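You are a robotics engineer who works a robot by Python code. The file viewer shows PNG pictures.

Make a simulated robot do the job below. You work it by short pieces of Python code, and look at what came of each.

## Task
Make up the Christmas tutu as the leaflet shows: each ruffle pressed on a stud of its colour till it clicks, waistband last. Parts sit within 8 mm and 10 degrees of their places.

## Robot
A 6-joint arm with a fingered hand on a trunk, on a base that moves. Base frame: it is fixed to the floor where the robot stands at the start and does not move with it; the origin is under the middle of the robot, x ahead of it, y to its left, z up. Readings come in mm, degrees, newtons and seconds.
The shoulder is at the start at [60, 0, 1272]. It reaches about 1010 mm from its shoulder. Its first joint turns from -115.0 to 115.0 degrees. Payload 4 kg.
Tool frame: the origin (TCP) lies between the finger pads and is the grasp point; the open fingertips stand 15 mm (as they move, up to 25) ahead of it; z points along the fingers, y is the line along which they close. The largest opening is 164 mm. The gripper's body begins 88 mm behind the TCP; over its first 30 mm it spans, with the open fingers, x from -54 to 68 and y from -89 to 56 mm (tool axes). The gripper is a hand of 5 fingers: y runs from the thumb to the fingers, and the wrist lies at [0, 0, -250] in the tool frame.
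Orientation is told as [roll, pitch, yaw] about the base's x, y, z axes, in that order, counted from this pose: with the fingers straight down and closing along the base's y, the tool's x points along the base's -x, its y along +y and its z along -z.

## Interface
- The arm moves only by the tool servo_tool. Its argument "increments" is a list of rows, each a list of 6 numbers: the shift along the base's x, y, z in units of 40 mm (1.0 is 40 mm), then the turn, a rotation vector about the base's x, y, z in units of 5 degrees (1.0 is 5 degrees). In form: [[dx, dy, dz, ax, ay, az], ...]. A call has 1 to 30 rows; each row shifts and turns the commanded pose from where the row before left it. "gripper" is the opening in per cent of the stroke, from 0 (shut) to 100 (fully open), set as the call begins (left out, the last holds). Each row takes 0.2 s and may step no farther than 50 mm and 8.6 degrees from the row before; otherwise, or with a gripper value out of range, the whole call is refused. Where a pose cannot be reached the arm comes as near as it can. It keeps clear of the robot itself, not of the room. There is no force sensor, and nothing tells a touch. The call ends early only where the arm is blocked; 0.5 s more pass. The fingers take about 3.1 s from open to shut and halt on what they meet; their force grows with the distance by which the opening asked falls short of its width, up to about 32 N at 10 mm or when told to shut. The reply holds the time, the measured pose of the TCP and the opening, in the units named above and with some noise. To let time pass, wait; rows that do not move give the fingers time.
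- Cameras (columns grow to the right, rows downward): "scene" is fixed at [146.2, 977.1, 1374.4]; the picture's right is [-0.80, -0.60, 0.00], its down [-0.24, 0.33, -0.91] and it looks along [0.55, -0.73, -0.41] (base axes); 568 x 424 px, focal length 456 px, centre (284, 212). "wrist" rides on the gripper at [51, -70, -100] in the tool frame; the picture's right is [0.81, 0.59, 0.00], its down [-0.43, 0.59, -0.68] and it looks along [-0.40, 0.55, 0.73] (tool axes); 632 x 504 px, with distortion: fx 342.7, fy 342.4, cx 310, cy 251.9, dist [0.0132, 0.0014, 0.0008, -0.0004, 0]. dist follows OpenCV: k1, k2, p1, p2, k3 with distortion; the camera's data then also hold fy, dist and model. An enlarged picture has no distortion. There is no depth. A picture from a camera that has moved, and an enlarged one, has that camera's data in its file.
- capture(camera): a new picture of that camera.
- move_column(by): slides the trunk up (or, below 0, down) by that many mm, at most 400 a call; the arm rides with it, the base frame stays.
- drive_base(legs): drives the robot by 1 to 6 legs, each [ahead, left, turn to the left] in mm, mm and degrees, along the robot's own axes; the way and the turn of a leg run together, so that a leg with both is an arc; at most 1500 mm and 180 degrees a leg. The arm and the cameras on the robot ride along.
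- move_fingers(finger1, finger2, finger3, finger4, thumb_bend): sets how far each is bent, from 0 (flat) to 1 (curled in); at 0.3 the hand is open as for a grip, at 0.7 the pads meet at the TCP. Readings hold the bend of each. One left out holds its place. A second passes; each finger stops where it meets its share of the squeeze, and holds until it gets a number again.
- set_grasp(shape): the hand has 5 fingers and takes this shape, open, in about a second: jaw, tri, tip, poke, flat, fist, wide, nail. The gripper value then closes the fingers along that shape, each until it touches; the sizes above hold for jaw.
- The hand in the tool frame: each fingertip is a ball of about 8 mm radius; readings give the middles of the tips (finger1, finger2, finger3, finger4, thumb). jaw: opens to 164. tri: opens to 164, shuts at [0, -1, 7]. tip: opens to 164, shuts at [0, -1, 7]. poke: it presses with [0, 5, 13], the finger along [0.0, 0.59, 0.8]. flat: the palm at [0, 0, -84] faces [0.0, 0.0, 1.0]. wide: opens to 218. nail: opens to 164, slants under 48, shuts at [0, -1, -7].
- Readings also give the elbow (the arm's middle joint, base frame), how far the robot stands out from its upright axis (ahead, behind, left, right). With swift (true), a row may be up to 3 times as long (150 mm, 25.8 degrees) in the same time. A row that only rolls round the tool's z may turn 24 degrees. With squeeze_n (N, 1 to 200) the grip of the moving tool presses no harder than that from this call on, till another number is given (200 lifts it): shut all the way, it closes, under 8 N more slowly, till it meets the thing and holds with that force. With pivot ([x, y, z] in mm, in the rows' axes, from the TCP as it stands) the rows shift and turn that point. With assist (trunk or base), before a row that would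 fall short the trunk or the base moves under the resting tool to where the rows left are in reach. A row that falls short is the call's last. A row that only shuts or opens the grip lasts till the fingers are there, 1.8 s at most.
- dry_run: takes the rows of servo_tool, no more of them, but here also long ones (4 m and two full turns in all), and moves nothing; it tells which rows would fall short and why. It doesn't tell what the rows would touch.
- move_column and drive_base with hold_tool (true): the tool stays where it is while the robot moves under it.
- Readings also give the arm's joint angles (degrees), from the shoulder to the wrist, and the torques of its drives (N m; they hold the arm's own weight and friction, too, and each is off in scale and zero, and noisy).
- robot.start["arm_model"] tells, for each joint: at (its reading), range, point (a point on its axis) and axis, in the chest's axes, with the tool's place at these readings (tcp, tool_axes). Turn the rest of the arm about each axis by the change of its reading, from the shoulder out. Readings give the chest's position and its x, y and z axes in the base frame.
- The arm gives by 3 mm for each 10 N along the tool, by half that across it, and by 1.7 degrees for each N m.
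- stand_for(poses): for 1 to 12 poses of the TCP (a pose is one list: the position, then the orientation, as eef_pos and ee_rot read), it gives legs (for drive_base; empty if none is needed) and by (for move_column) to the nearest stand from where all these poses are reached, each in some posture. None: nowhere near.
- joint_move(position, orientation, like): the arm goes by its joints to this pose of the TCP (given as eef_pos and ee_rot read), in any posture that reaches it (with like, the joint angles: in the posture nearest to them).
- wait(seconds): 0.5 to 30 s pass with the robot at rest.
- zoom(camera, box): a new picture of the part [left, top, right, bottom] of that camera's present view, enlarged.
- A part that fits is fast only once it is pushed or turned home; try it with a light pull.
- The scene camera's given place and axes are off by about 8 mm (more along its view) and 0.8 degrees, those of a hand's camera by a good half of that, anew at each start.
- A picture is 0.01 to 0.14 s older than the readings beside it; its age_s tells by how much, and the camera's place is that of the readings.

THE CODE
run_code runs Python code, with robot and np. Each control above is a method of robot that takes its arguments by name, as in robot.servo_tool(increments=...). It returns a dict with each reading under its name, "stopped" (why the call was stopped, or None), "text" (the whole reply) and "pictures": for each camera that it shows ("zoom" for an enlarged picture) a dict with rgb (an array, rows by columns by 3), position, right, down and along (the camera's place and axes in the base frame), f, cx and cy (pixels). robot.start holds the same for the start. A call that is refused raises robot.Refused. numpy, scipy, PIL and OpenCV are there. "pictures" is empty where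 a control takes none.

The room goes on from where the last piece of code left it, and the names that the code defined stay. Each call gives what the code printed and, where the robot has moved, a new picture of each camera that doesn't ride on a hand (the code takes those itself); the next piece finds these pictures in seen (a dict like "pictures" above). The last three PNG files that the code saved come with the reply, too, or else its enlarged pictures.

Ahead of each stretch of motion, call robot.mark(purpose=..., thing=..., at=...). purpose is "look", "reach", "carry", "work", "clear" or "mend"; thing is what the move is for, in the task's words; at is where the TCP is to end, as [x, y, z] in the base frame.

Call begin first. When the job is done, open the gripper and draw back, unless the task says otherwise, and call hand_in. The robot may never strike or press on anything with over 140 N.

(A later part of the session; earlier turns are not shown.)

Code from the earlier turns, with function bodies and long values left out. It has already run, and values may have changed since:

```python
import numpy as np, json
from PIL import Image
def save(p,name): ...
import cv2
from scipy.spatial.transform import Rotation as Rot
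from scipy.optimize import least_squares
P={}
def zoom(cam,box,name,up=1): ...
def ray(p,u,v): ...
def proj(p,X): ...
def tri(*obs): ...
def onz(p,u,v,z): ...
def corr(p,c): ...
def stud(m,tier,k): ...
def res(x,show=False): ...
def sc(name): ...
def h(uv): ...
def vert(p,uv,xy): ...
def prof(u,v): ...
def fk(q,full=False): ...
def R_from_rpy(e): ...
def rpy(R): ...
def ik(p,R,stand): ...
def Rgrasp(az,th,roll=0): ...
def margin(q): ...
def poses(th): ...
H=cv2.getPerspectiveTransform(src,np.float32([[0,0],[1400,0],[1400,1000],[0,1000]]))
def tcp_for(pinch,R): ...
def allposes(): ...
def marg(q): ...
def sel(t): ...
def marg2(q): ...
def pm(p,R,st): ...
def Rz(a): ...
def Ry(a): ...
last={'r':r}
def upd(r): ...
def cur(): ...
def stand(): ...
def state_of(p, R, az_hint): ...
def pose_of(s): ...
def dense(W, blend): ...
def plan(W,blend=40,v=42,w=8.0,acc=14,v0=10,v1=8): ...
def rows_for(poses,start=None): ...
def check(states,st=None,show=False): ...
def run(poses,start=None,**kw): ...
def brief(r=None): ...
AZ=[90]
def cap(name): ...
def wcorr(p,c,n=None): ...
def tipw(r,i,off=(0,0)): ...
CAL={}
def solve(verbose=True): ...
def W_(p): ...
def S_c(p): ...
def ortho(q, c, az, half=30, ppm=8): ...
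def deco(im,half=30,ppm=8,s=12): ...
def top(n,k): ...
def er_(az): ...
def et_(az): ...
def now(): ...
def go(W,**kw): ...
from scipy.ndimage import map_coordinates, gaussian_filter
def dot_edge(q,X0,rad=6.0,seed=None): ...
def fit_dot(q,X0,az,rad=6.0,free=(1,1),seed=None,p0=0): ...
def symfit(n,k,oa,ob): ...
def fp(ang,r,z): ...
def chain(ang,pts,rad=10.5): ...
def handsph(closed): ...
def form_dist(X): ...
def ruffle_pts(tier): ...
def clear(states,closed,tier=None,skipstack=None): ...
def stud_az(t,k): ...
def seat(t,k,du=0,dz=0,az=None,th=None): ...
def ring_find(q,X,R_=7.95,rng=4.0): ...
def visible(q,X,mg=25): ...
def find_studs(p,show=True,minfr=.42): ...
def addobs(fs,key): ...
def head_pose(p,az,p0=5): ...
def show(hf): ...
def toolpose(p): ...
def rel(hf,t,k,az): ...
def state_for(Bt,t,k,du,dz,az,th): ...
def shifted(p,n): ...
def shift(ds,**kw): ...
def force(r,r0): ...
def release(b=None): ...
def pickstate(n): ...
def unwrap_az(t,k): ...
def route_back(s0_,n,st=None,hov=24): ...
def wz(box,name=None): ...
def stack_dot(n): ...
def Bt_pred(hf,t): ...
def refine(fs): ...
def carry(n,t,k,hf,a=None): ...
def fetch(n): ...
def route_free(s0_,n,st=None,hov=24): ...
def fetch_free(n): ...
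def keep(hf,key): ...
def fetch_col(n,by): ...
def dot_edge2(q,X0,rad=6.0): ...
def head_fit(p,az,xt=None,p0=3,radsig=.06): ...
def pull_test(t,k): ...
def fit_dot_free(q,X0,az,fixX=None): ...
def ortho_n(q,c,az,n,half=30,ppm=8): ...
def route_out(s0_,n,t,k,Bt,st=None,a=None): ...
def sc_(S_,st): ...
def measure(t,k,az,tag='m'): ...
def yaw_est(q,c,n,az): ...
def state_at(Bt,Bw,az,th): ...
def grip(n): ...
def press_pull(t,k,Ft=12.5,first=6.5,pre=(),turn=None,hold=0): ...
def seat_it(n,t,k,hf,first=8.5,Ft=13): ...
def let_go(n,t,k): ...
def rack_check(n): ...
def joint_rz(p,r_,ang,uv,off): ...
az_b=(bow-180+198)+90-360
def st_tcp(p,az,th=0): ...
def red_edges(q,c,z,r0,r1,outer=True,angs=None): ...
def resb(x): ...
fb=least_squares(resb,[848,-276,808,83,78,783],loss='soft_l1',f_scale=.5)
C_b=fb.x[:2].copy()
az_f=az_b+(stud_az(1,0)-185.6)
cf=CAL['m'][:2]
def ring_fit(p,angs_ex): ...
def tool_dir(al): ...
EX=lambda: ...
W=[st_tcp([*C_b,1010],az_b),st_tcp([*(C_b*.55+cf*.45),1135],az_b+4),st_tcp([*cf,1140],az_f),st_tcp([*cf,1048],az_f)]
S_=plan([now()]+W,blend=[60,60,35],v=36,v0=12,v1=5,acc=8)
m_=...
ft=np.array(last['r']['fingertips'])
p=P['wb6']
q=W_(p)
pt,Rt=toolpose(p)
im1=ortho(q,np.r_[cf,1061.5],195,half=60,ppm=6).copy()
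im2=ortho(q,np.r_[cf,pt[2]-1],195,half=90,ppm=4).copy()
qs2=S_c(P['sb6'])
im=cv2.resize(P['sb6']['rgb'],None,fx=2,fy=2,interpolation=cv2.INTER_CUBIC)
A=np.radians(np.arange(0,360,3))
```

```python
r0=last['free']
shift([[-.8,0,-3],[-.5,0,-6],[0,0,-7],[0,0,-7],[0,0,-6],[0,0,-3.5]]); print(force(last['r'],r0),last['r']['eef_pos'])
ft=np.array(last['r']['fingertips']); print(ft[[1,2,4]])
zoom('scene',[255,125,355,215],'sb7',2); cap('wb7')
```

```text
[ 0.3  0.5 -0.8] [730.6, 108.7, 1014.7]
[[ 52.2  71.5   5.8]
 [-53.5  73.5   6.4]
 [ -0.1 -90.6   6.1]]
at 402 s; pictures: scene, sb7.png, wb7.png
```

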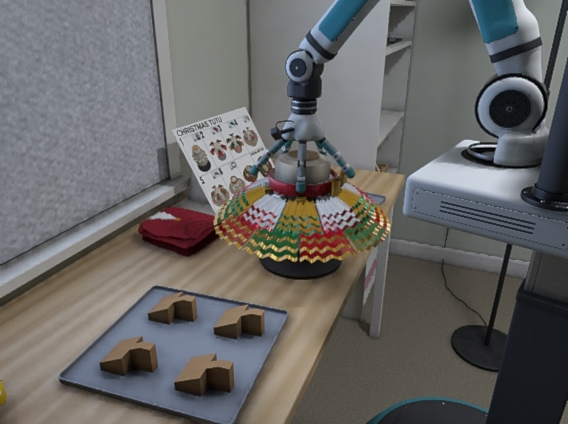

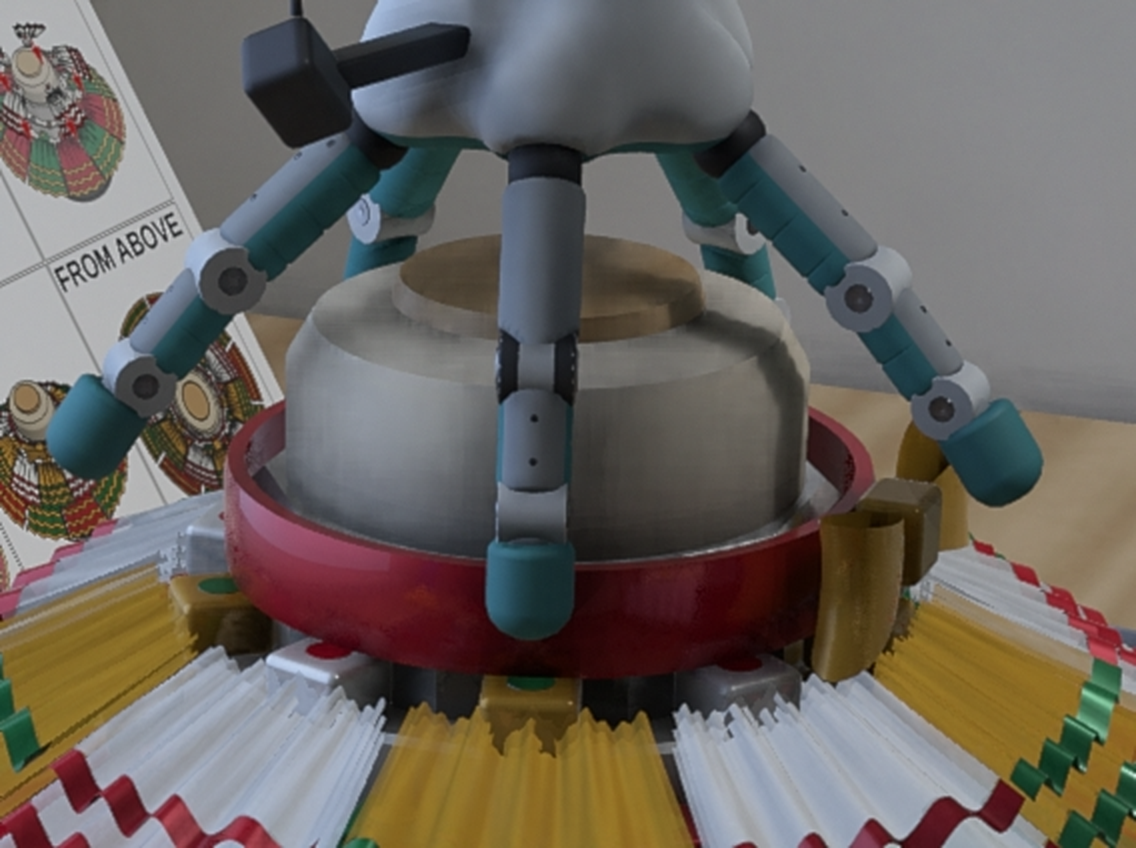

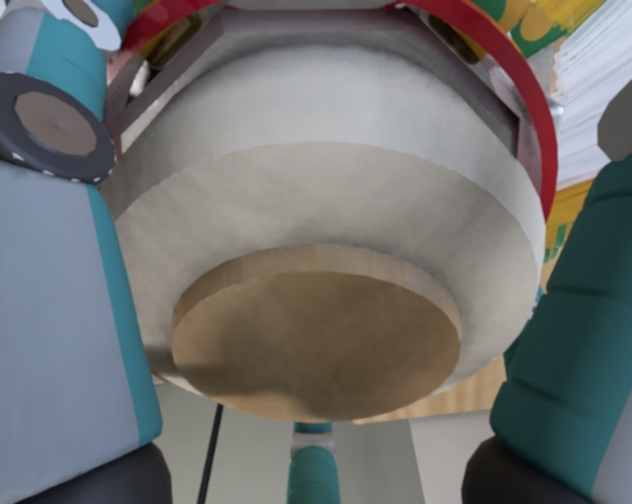

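```python
robot.mark(purpose='work',thing='waistband',at=[731.,108.8,1012.])
def band_z(name=None):
    p=robot.zoom(camera='scene',box=[255,140,355,215])['pictures']['zoom']; q=S_c(p)
    if name: Image.fromarray(p['rgb']).resize((1136,848),Image.LANCZOS).save(name+'.png')
    img=gaussian_filter(p['rgb'].astype(float),(.7,.7,0)); sc=(img[...,0]-.5*(img[...,1]+img[...,2]))/(img.sum(-1)+20)-1.5*np.clip((img[...,1]-img[...,2])/(img.sum(-1)+20),0,1)
    zz=np.arange(975,1025,.1); out=[]
    for a in(69,102,108,138,144,170):
        uv=proj(q,np.c_[np.tile(cf+83.4*er_(a)[:2],(len(zz),1)),zz]); s=map_coordinates(sc,[uv[:,1],uv[:,0]],order=1); m=s>.5*np.median(s[(zz>993)&(zz<1005)]); i=np.searchsorted(zz,998); lo=i
        while lo>0 and m[lo]: lo-=1
        out.append(round(zz[lo],1))
    return np.array(out)
print(band_z())
shift([[0,0,-2],[0,0,-2],[0,0,-2],[0,0,-2]]); print(force(last['r'],r0),last['r']['eef_pos'],band_z('sb8'),np.array(last['r']['fingertips'])[[1,2,4]].ravel())
```

```text
[985.2 985.  985.4 984.7 984.3 984.3]
[ 0.2  0.1 12.3] [732.1, 108.8, 1010.8] [984.9 984.7 985.1 984.6 984.3 984.3] [ 52.2  71.5   5.8 -54.9  72.7   6.1  -0.1 -90.5   4.5]
at 403 s; pictures: scene, sb8.png
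```

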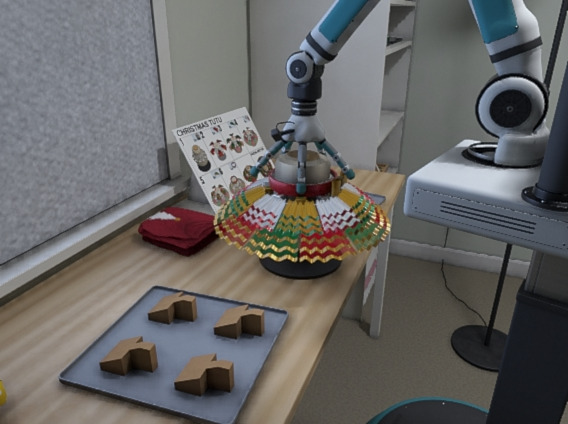

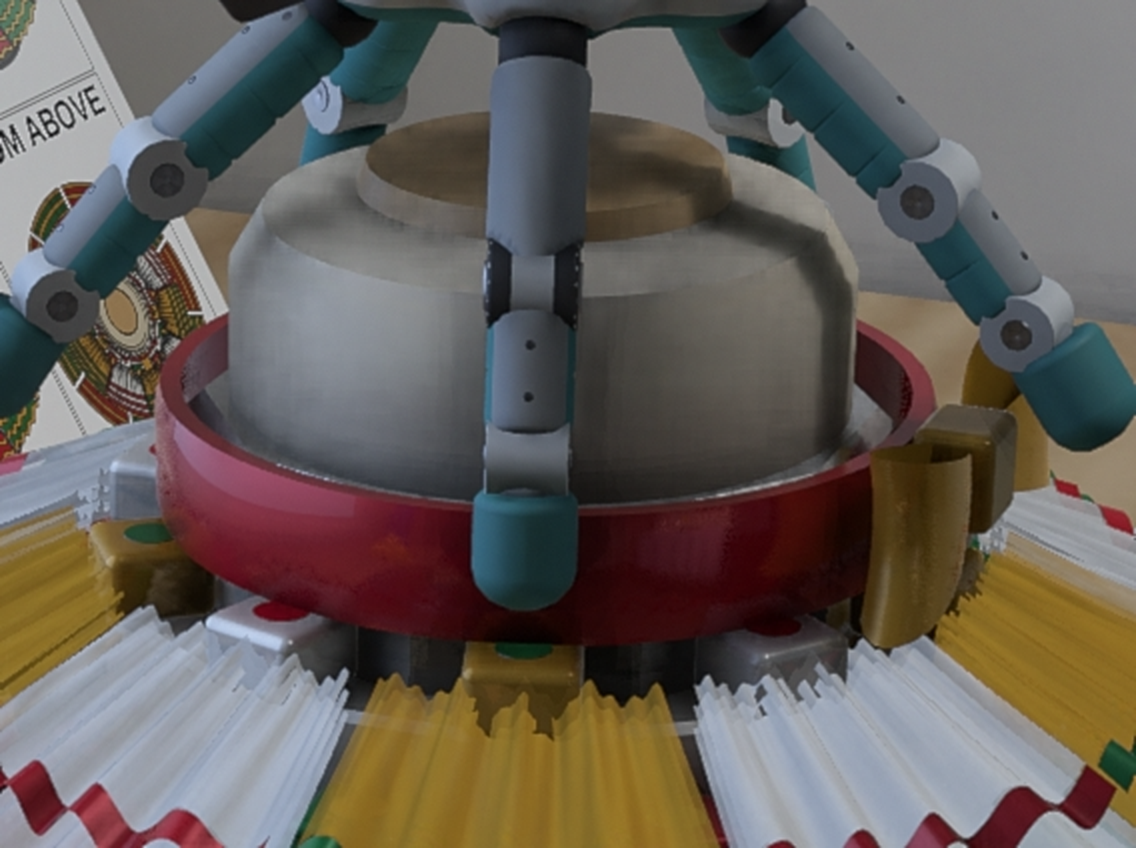

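```python
shift([[0,0,3],[0,0,3],[0,0,2.5]]); print(force(last['r'],r0),last['r']['eef_pos'],band_z('sb9'),np.array(last['r']['fingertips'])[[1,2,4]].ravel())
```

```text
[ 0.7  0.1 -0.8] [731.1, 109.0, 1014.5] [987.  986.5 986.8 986.  985.8 985.4] [ 52.2  71.5   5.8 -54.1  72.1   5.5  -0.1 -90.5   4.5]
at 404 s; pictures: scene, sb9.png
```

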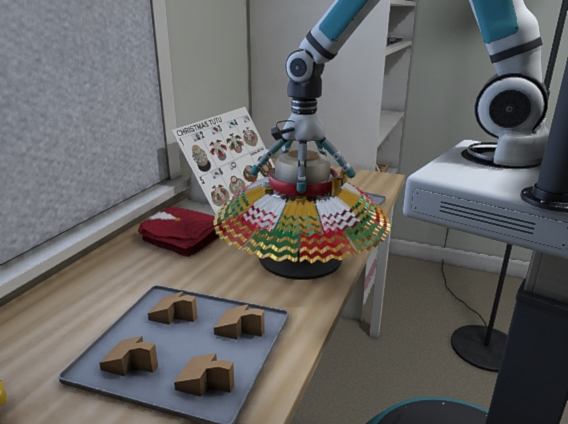

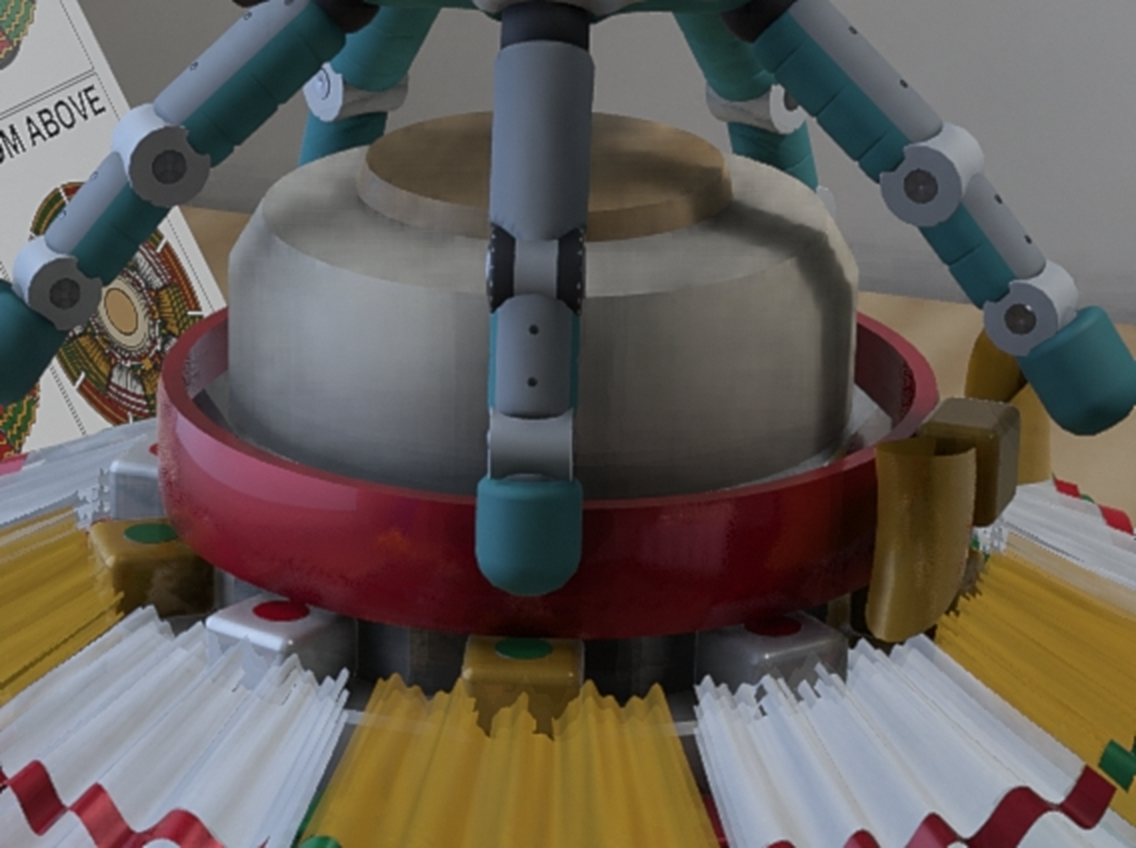

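```python
pk=zoom('scene',[315,160,365,197],'sk',2); qk=S_c(pk)
print('bow by the turn of the hand',185.6+(now()[3]-az_b),'gold stud',stud_az(1,0))
im=cv2.resize(pk['rgb'],None,fx=2,fy=2,interpolation=cv2.INTER_CUBIC)
for a,col in((190.2,(255,0,0)),(195.2,(0,255,255)),(200.2,(0,0,255))):
    u,v=proj(qk,np.r_[cf+94.5*er_(a)[:2],986.3+27.4+3.5])*2+.5; cv2.drawMarker(im,(int(u),int(v)),col,cv2.MARKER_CROSS,14,2)
Image.fromarray(im).save('sk.png')
p=P['sleaf']; big=cv2.warpPerspective(p['rgb'],np.diag([2.,2,1])@H,(2900,2000),flags=cv2.INTER_CUBIC)[1000:1950,750:2900]; Image.fromarray(big).save('o.png')
```

```text
bow by the turn of the hand 195.30000000000004 gold stud 195.22981552218081
at 404 s; pictures: sk.png
```

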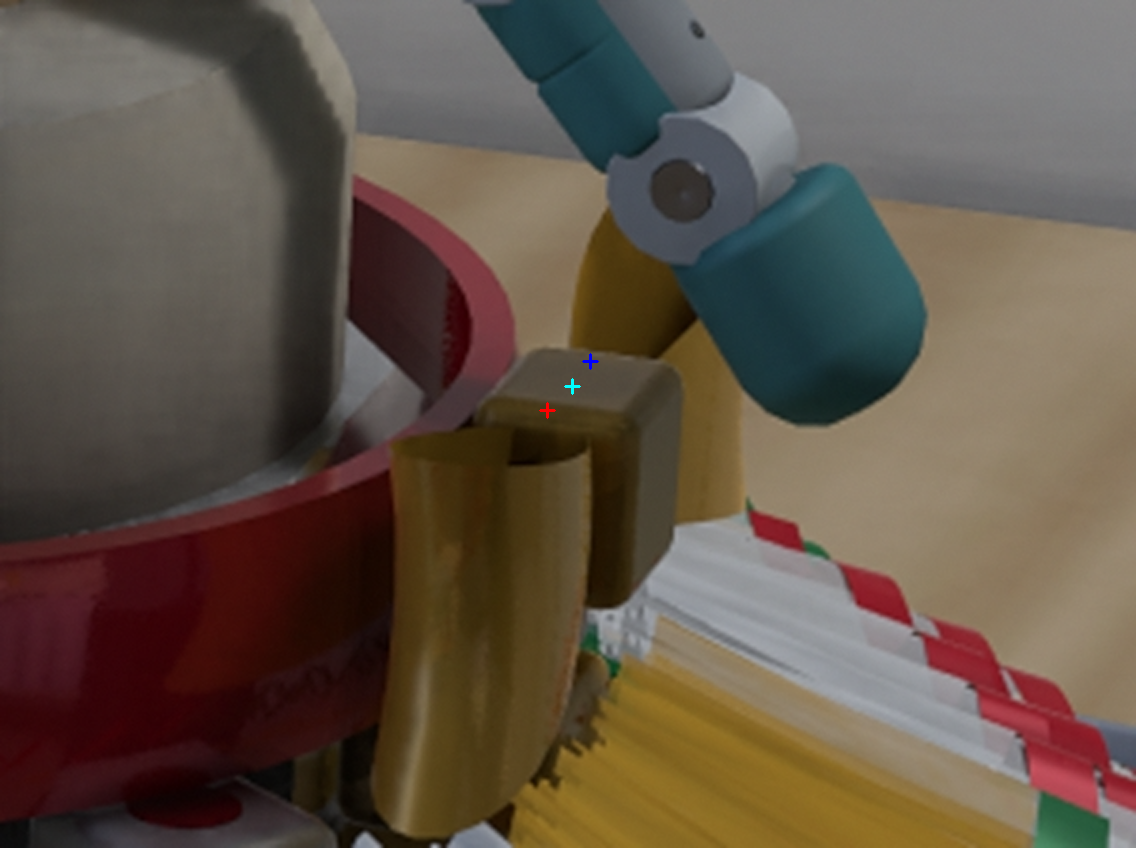

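View /workdir/runs/start0/o.png

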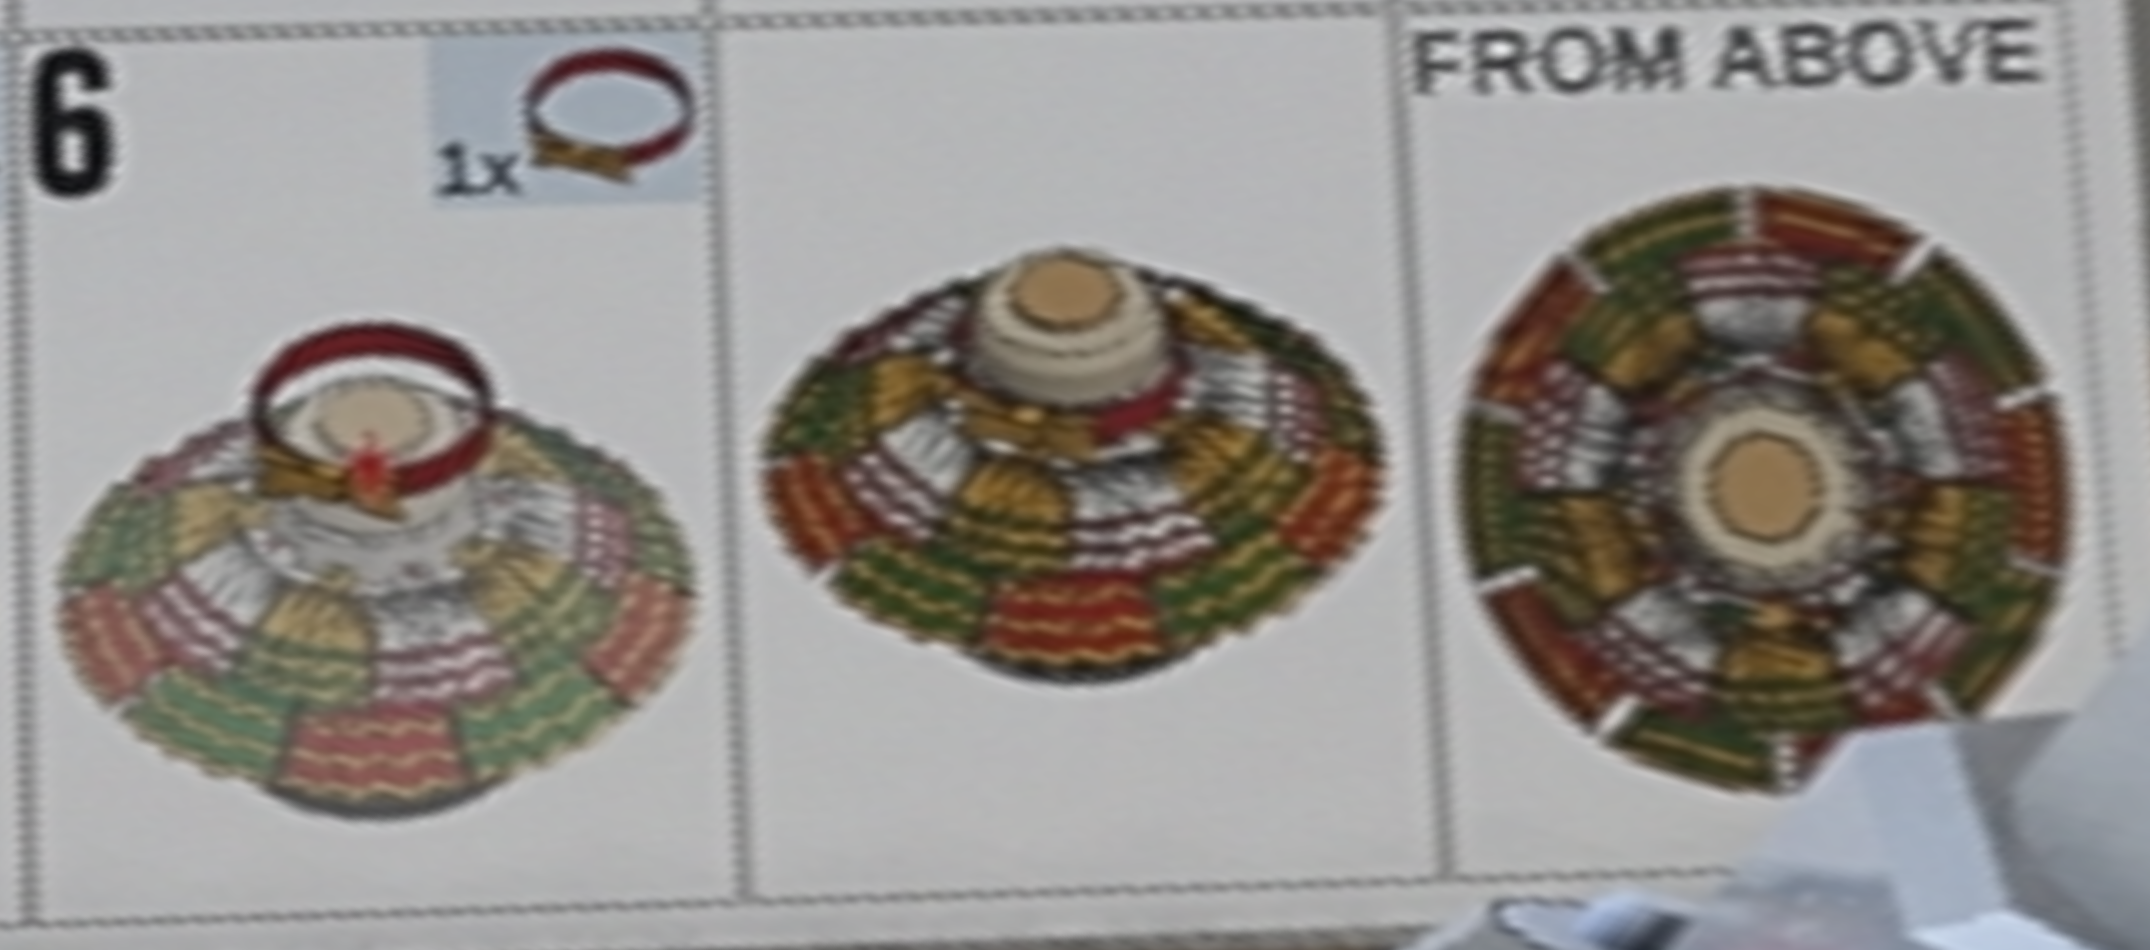

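```python
robot.mark(purpose='work',thing='waistband',at=[731.,108.8,1011.])
shift([[0,0,4],[0,0,6],[0,0,4]],squeeze_n=30)
r=upd(robot.move_fingers(thumb_bend=.345,finger2=.345,finger3=.345)); last['free']=r0=r
ft=np.array(r['fingertips'])[[1,2,4]]; print(ft.ravel(),r['eef_pos'])
# centre of the band from the three tips
cc=least_squares(lambda x:np.hypot(ft[:,0]-x[0],ft[:,1]-x[1])-x[2],[0,0,89]).x; Cw=cur()[0]+cur()[1]@np.r_[cc[:2],0]; print(cc,Cw[:2]-cf)
zoom('scene',[255,125,355,215],'sb10',2)
```

```text
[ 53.   71.9   5.  -51.2  72.1   4.7  -0.4 -88.9   5.4] [730.6, 109.0, 1027.7]
[ 0.8 -0.  88.9] [0.3 0.6]
at 406 s; pictures: scene, sb10.png
```

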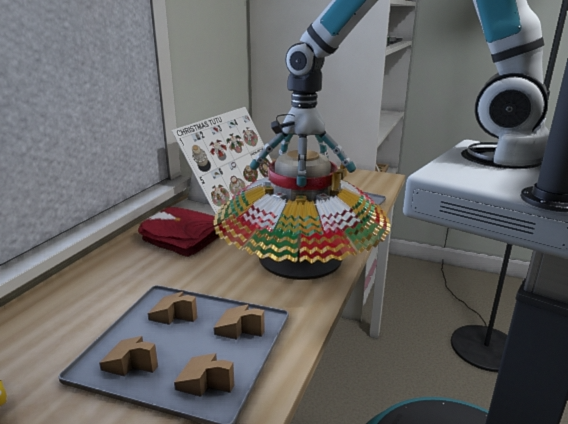

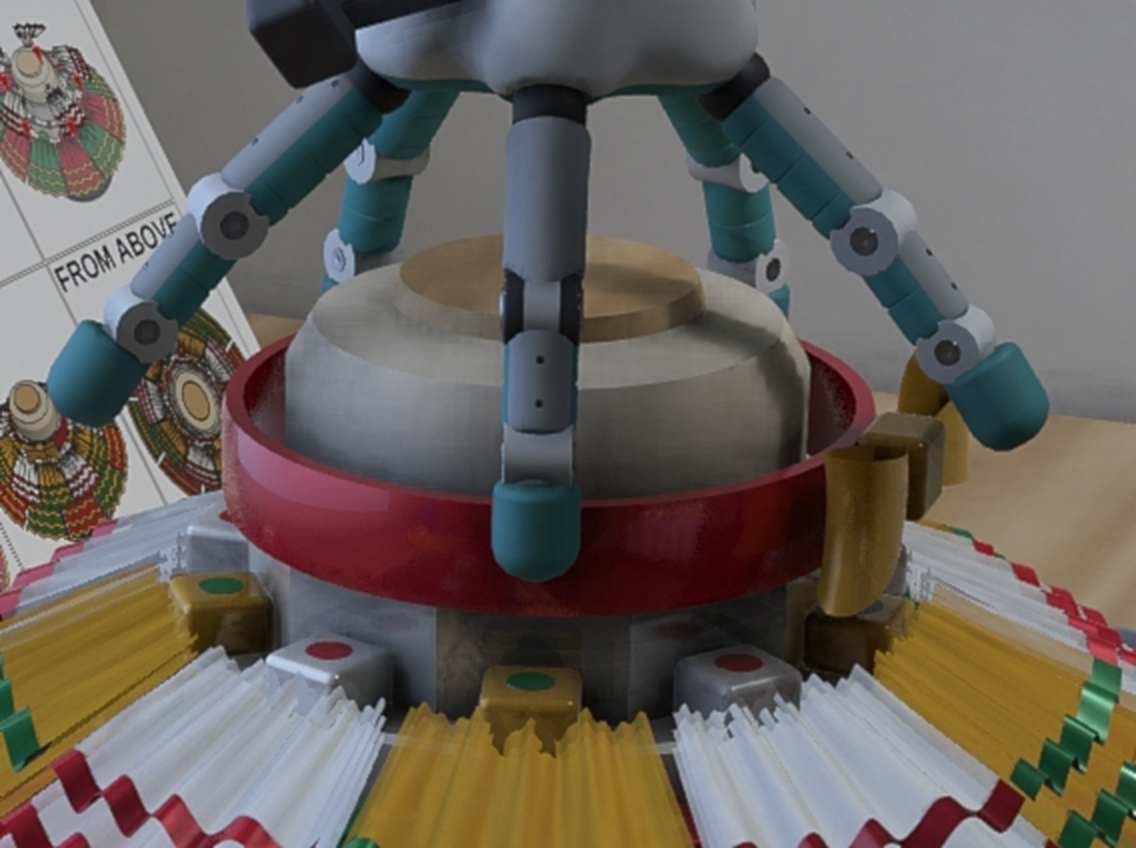

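```python
shift([[0,0,-4],[0,-.3,-5],[0,0,-4],[0,0,-3],[0,0,-3],[0,0,-3],[0,0,-3]]); F=force(last['r'],r0); e1=last['r']['eef_pos']; z1=band_z(); print(F,e1,z1,np.array(last['r']['fingertips'])[[1,2,4]].ravel())
up=min(F[2]/2.5,10)+4
shift([[0,0,up/3]]*3); F=force(last['r'],r0); print(up,F,last['r']['eef_pos'],band_z('sb11'))
```

```text
[-0.9 -1.3 18.3] [730.1, 107.4, 1011.4] [985.6 985.3 985.8 985.2 984.9 984.9] [ 51.8  73.2   4.  -52.   73.6   3.8   0.  -87.6   5.9]
11.31809383327257 [ 0.3 -0.7  0.3] [730.6, 108.1, 1015.3] [988.3 988.  988.1 987.7 987.6 987.6]
at 409 s; pictures: scene, sb11.png
```

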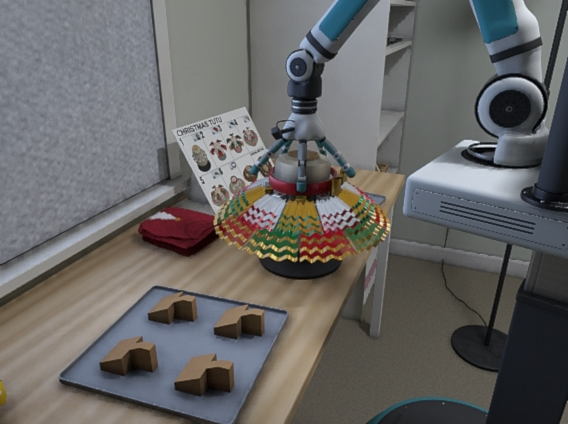

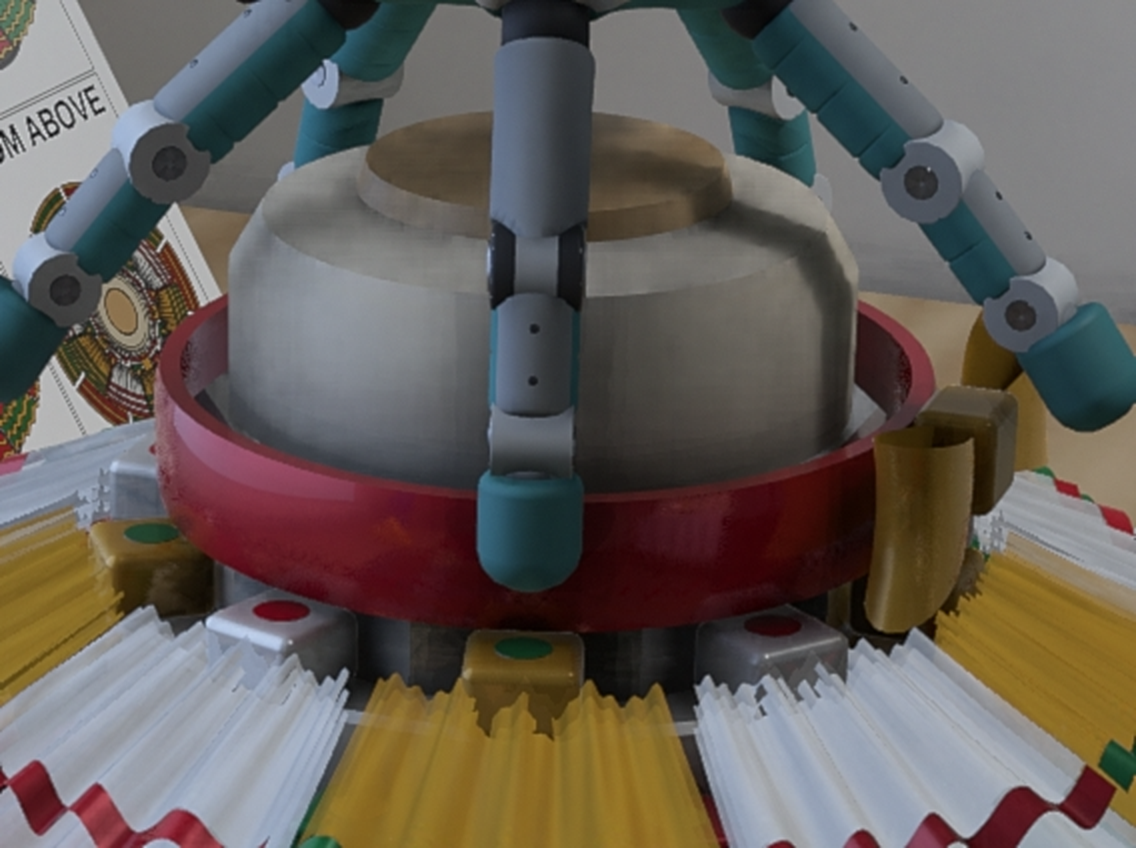

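```python
shift([[0,.3,-2],[0,0,-2]]); print(force(last['r'],r0),band_z())
r=upd(robot.move_fingers(thumb_bend=.25,finger2=.25,finger3=.25)); print(np.array(r['fingertips'])[[1,2,4]].ravel(),band_z())
d=np.r_[cf,1031]-cur()[0]; shift([d*.25,d*.45,d*.3])
r=upd(robot.move_fingers(thumb_bend=.335,finger2=.335,finger3=.335)); ft=np.array(r['fingertips'])[[1,2,4]]; print(ft.ravel(),np.hypot(ft[:,0],ft[:,1]),r['eef_pos'],band_z('sb12')); r0=r
```

```text
[-0.1  0.7  2.2] [985.8 985.4 985.9 985.4 985.3 985.4]
[ 57.2  78.2   3.6 -56.6  77.1   2.8  -0.6 -95.9   2.8] [985.6 985.5 986.  985.5 985.3 985.1]
[ 49.   67.7   5.8 -49.1  67.6   6.3   0.4 -83.7   6.9] [83.6 83.5 83.7] [731.5, 108.4, 1030.2] [985.6 985.5 986.  985.5 985.3 985.2]
at 413 s; pictures: scene, sb12.png
```

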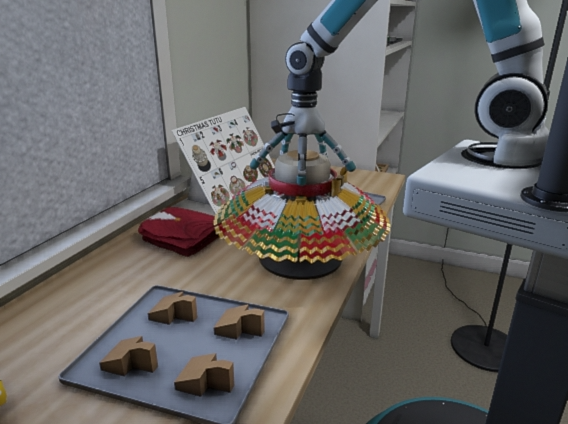

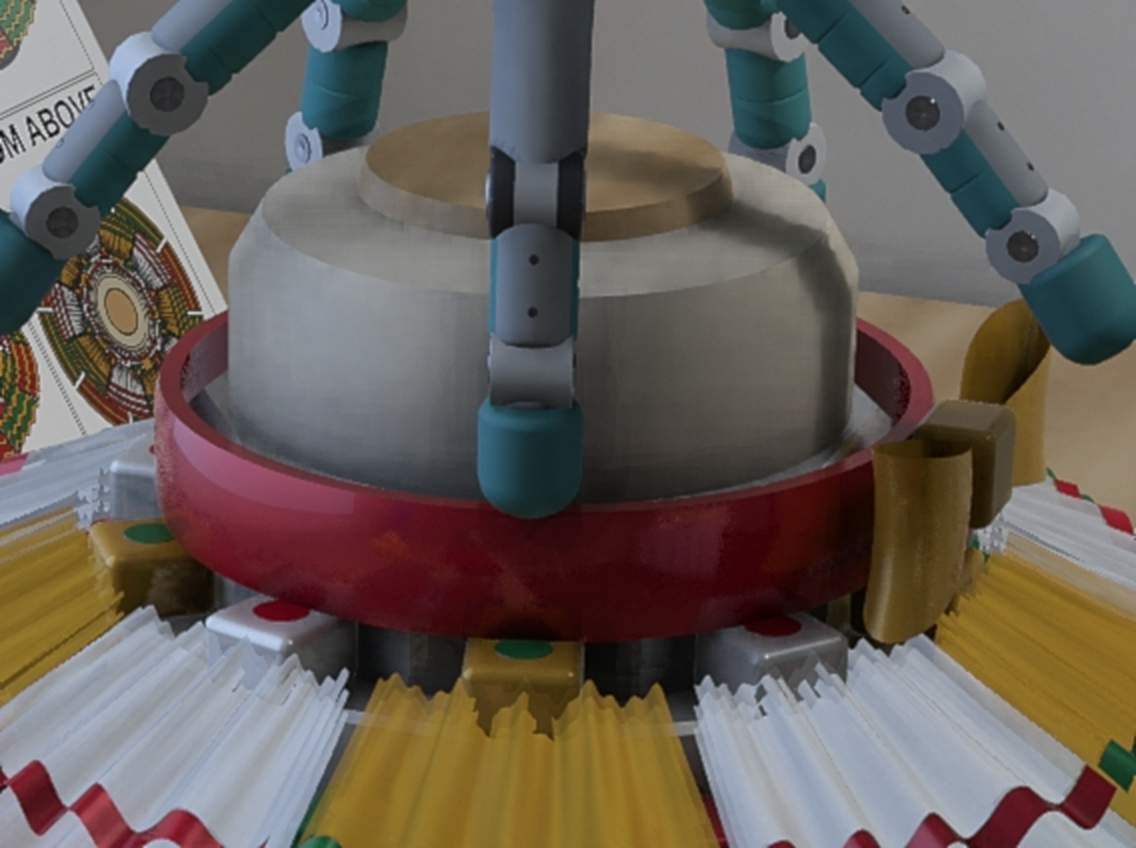

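```python
shift([[0,0,-3],[0,0,-3],[0,0,-3],[0,0,-2.5]]); F=force(last['r'],r0); ft=np.array(last['r']['fingertips'])[[1,2,4]]; print(F,last['r']['eef_pos'],np.hypot(ft[:,0],ft[:,1]),ft[:,2],band_z('sb13'))
```

```text
[-1.1 -0.9 20.4] [730.4, 109.2, 1026.4] [84.5 84.6 84.7] [7.4 7.  6.6] [985.5 985.5 985.9 985.5 985.3 985. ]
at 414 s; pictures: scene, sb13.png
```

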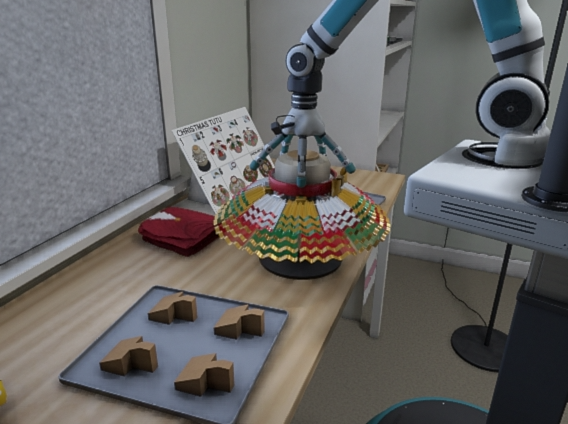

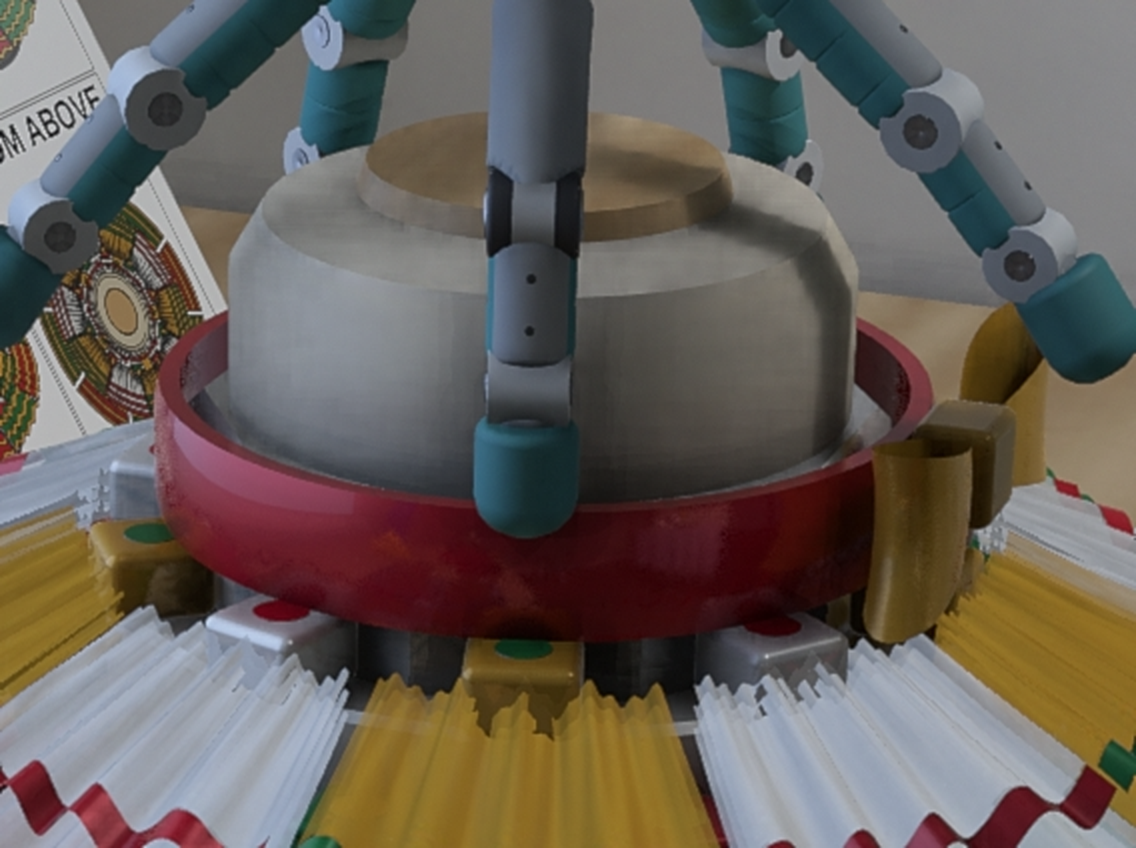

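```python
s=now(); AZ[0]=s[3]; e_=st_tcp([640,270,1200],az_f)
robot.mark(purpose='clear',thing='waistband',at=[640.,270.,1200.])
S_=plan([s,s+[0,0,125,0,0],e_],blend=40,v0=8); print(check(S_)); assert check(S_)['margin'].min()>2
rows=rows_for([pose_of(x) for x in S_])
upd(robot.servo_tool(increments=rows,gripper=100)); print(last['r']['text'])
cap('wf'); zoom('scene',[205,135,400,285],'sf',2)
u,v=proj(W_(P['wf']),np.r_[cf,960]); print(u,v); zoom('wrist',[max(0,u-230),max(0,v-190),min(632,u+230),min(504,v+190)],'wf2',2)
```

```text
{'margin': array([ 76.,  15.,  23., 163.,  15.,  79.]), 'minJ6': 42, 'step': array([5., 3., 2., 0., 5., 5.]), 'n': 11}
time: 416.8
eef_pos: [642.0, 269.5, 1193.1]
ee_rot: [-0.3, -0.2, -147.3]
opening: 218.0
shape: wide
bend: [0.0, 0.0, 0.0, 0.0, 0.0]
fingertips: [[113.0, -37.5, -11.2], [69.7, 95.9, -10.9], [-69.6, 95.8, -11.4], [-113.2, -35.9, -10.5], [0.2, -117.0, -13.0]]
joint angles: [-35.6, -3.2, 0.0, 117.4, 0.4, 65.8, 92.9]
joint torques: [0.65, -9.47, 1.12, -9.16, 0.21, 0.09, -0.02]
elbow: [333.0, 41.4, 1576.0]
joints allow a turn about the tool's z of: [80.0, -260.0]
trunk travel left (down, up): [-748.0, 242.0]
robot x, y, heading: [255.3, 30.1, 0.0]
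stands out: [512.0, 350.0, 355.0, 308.0]
chest position: [255.3, 31.7, 1219.9]
chest axes: [[1.0, 0.0032, -0.0006], [-0.0032, 1.0, -0.0014], [0.0006, 0.0014, 1.0]]
398.11832613888845 213.73159514699395
at 417 s; pictures: scene, wf.png, sf.png, wf2.png
```

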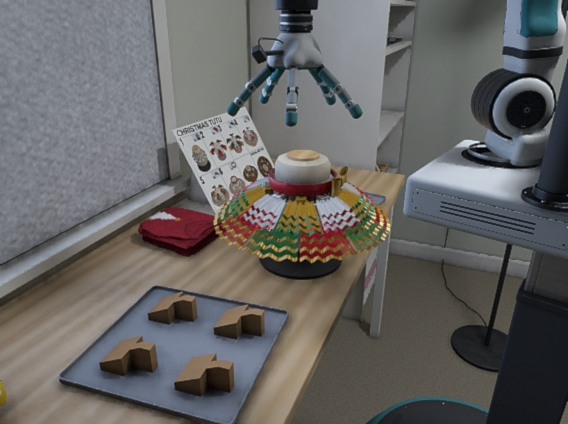

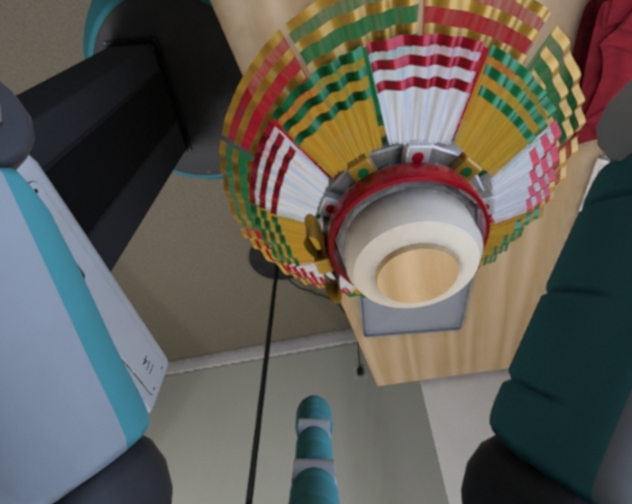

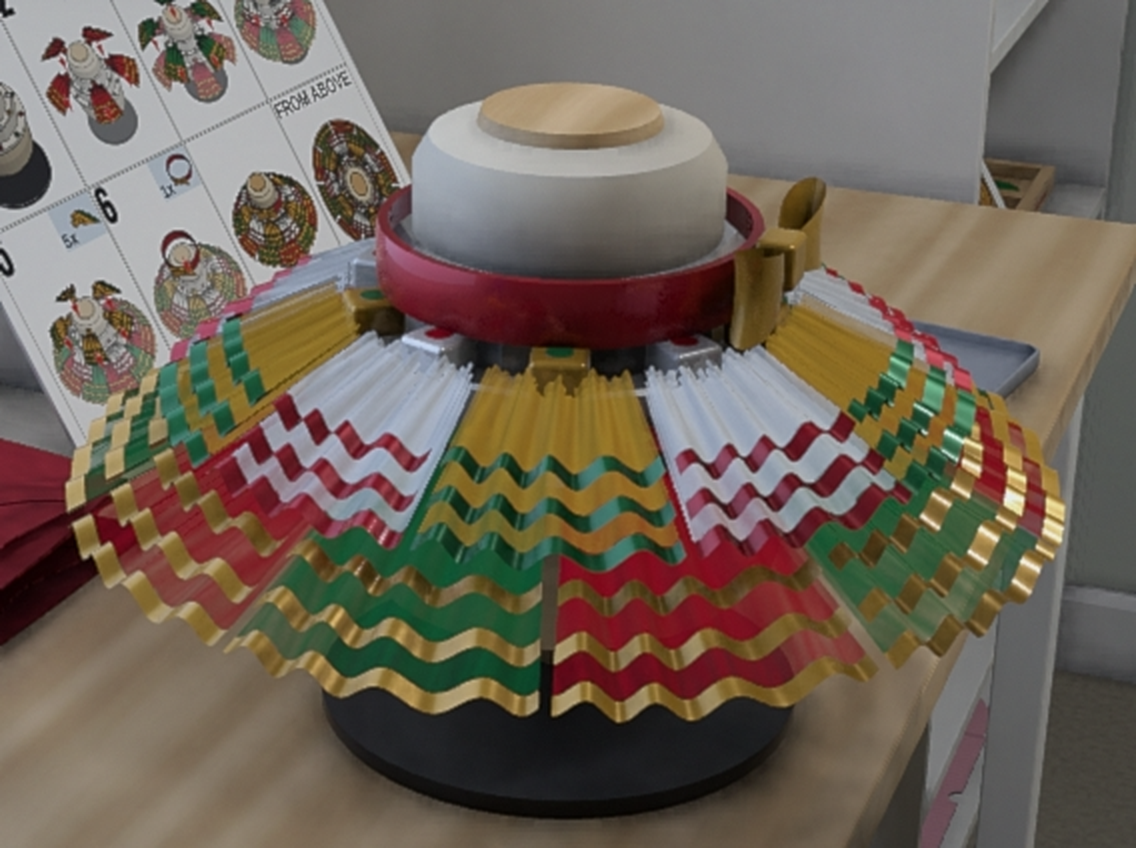

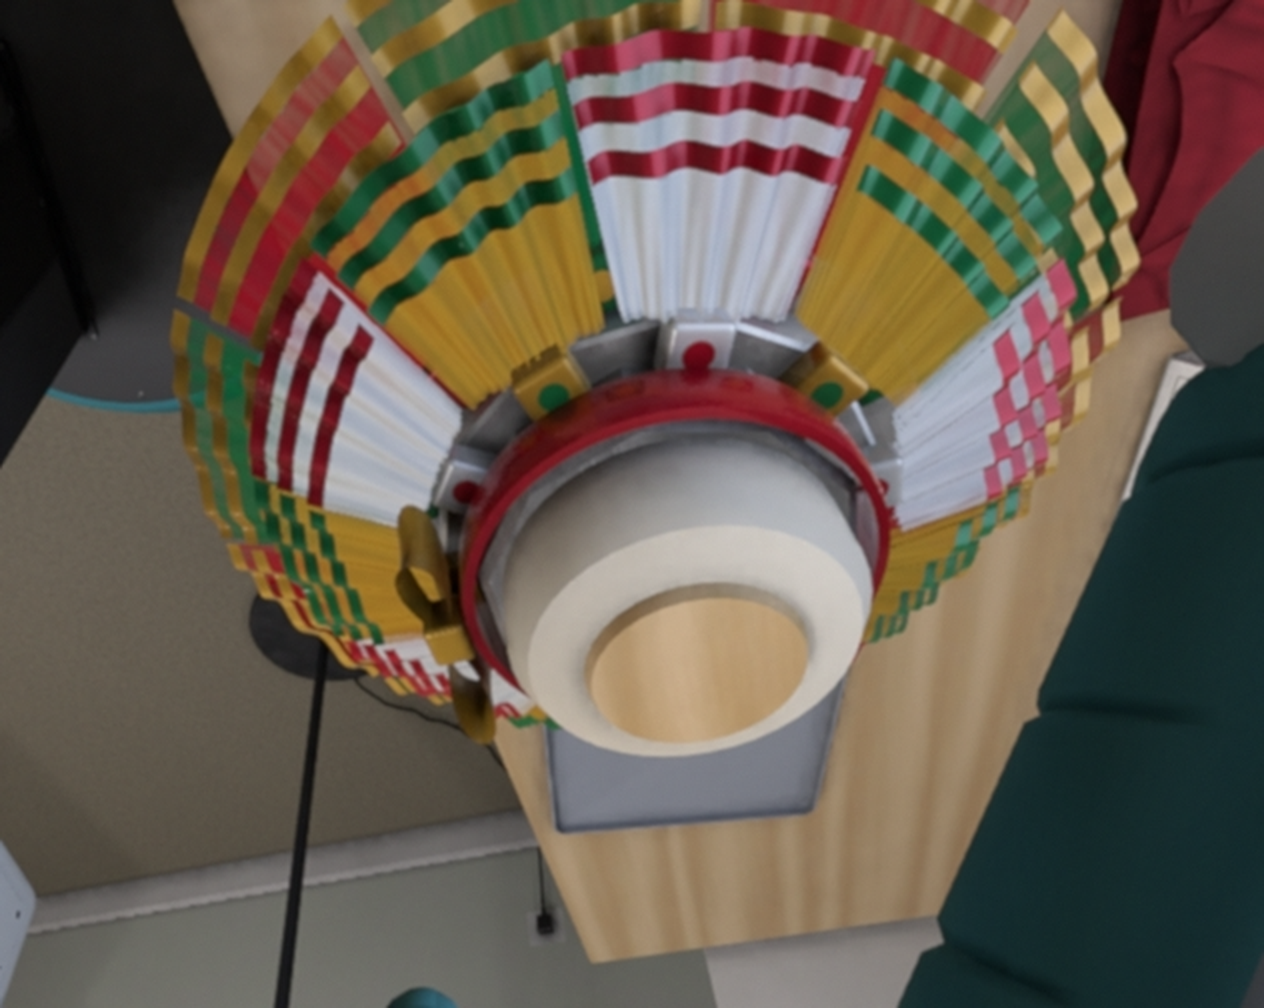

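Request:
hand_in()

```text
Handed in.
```

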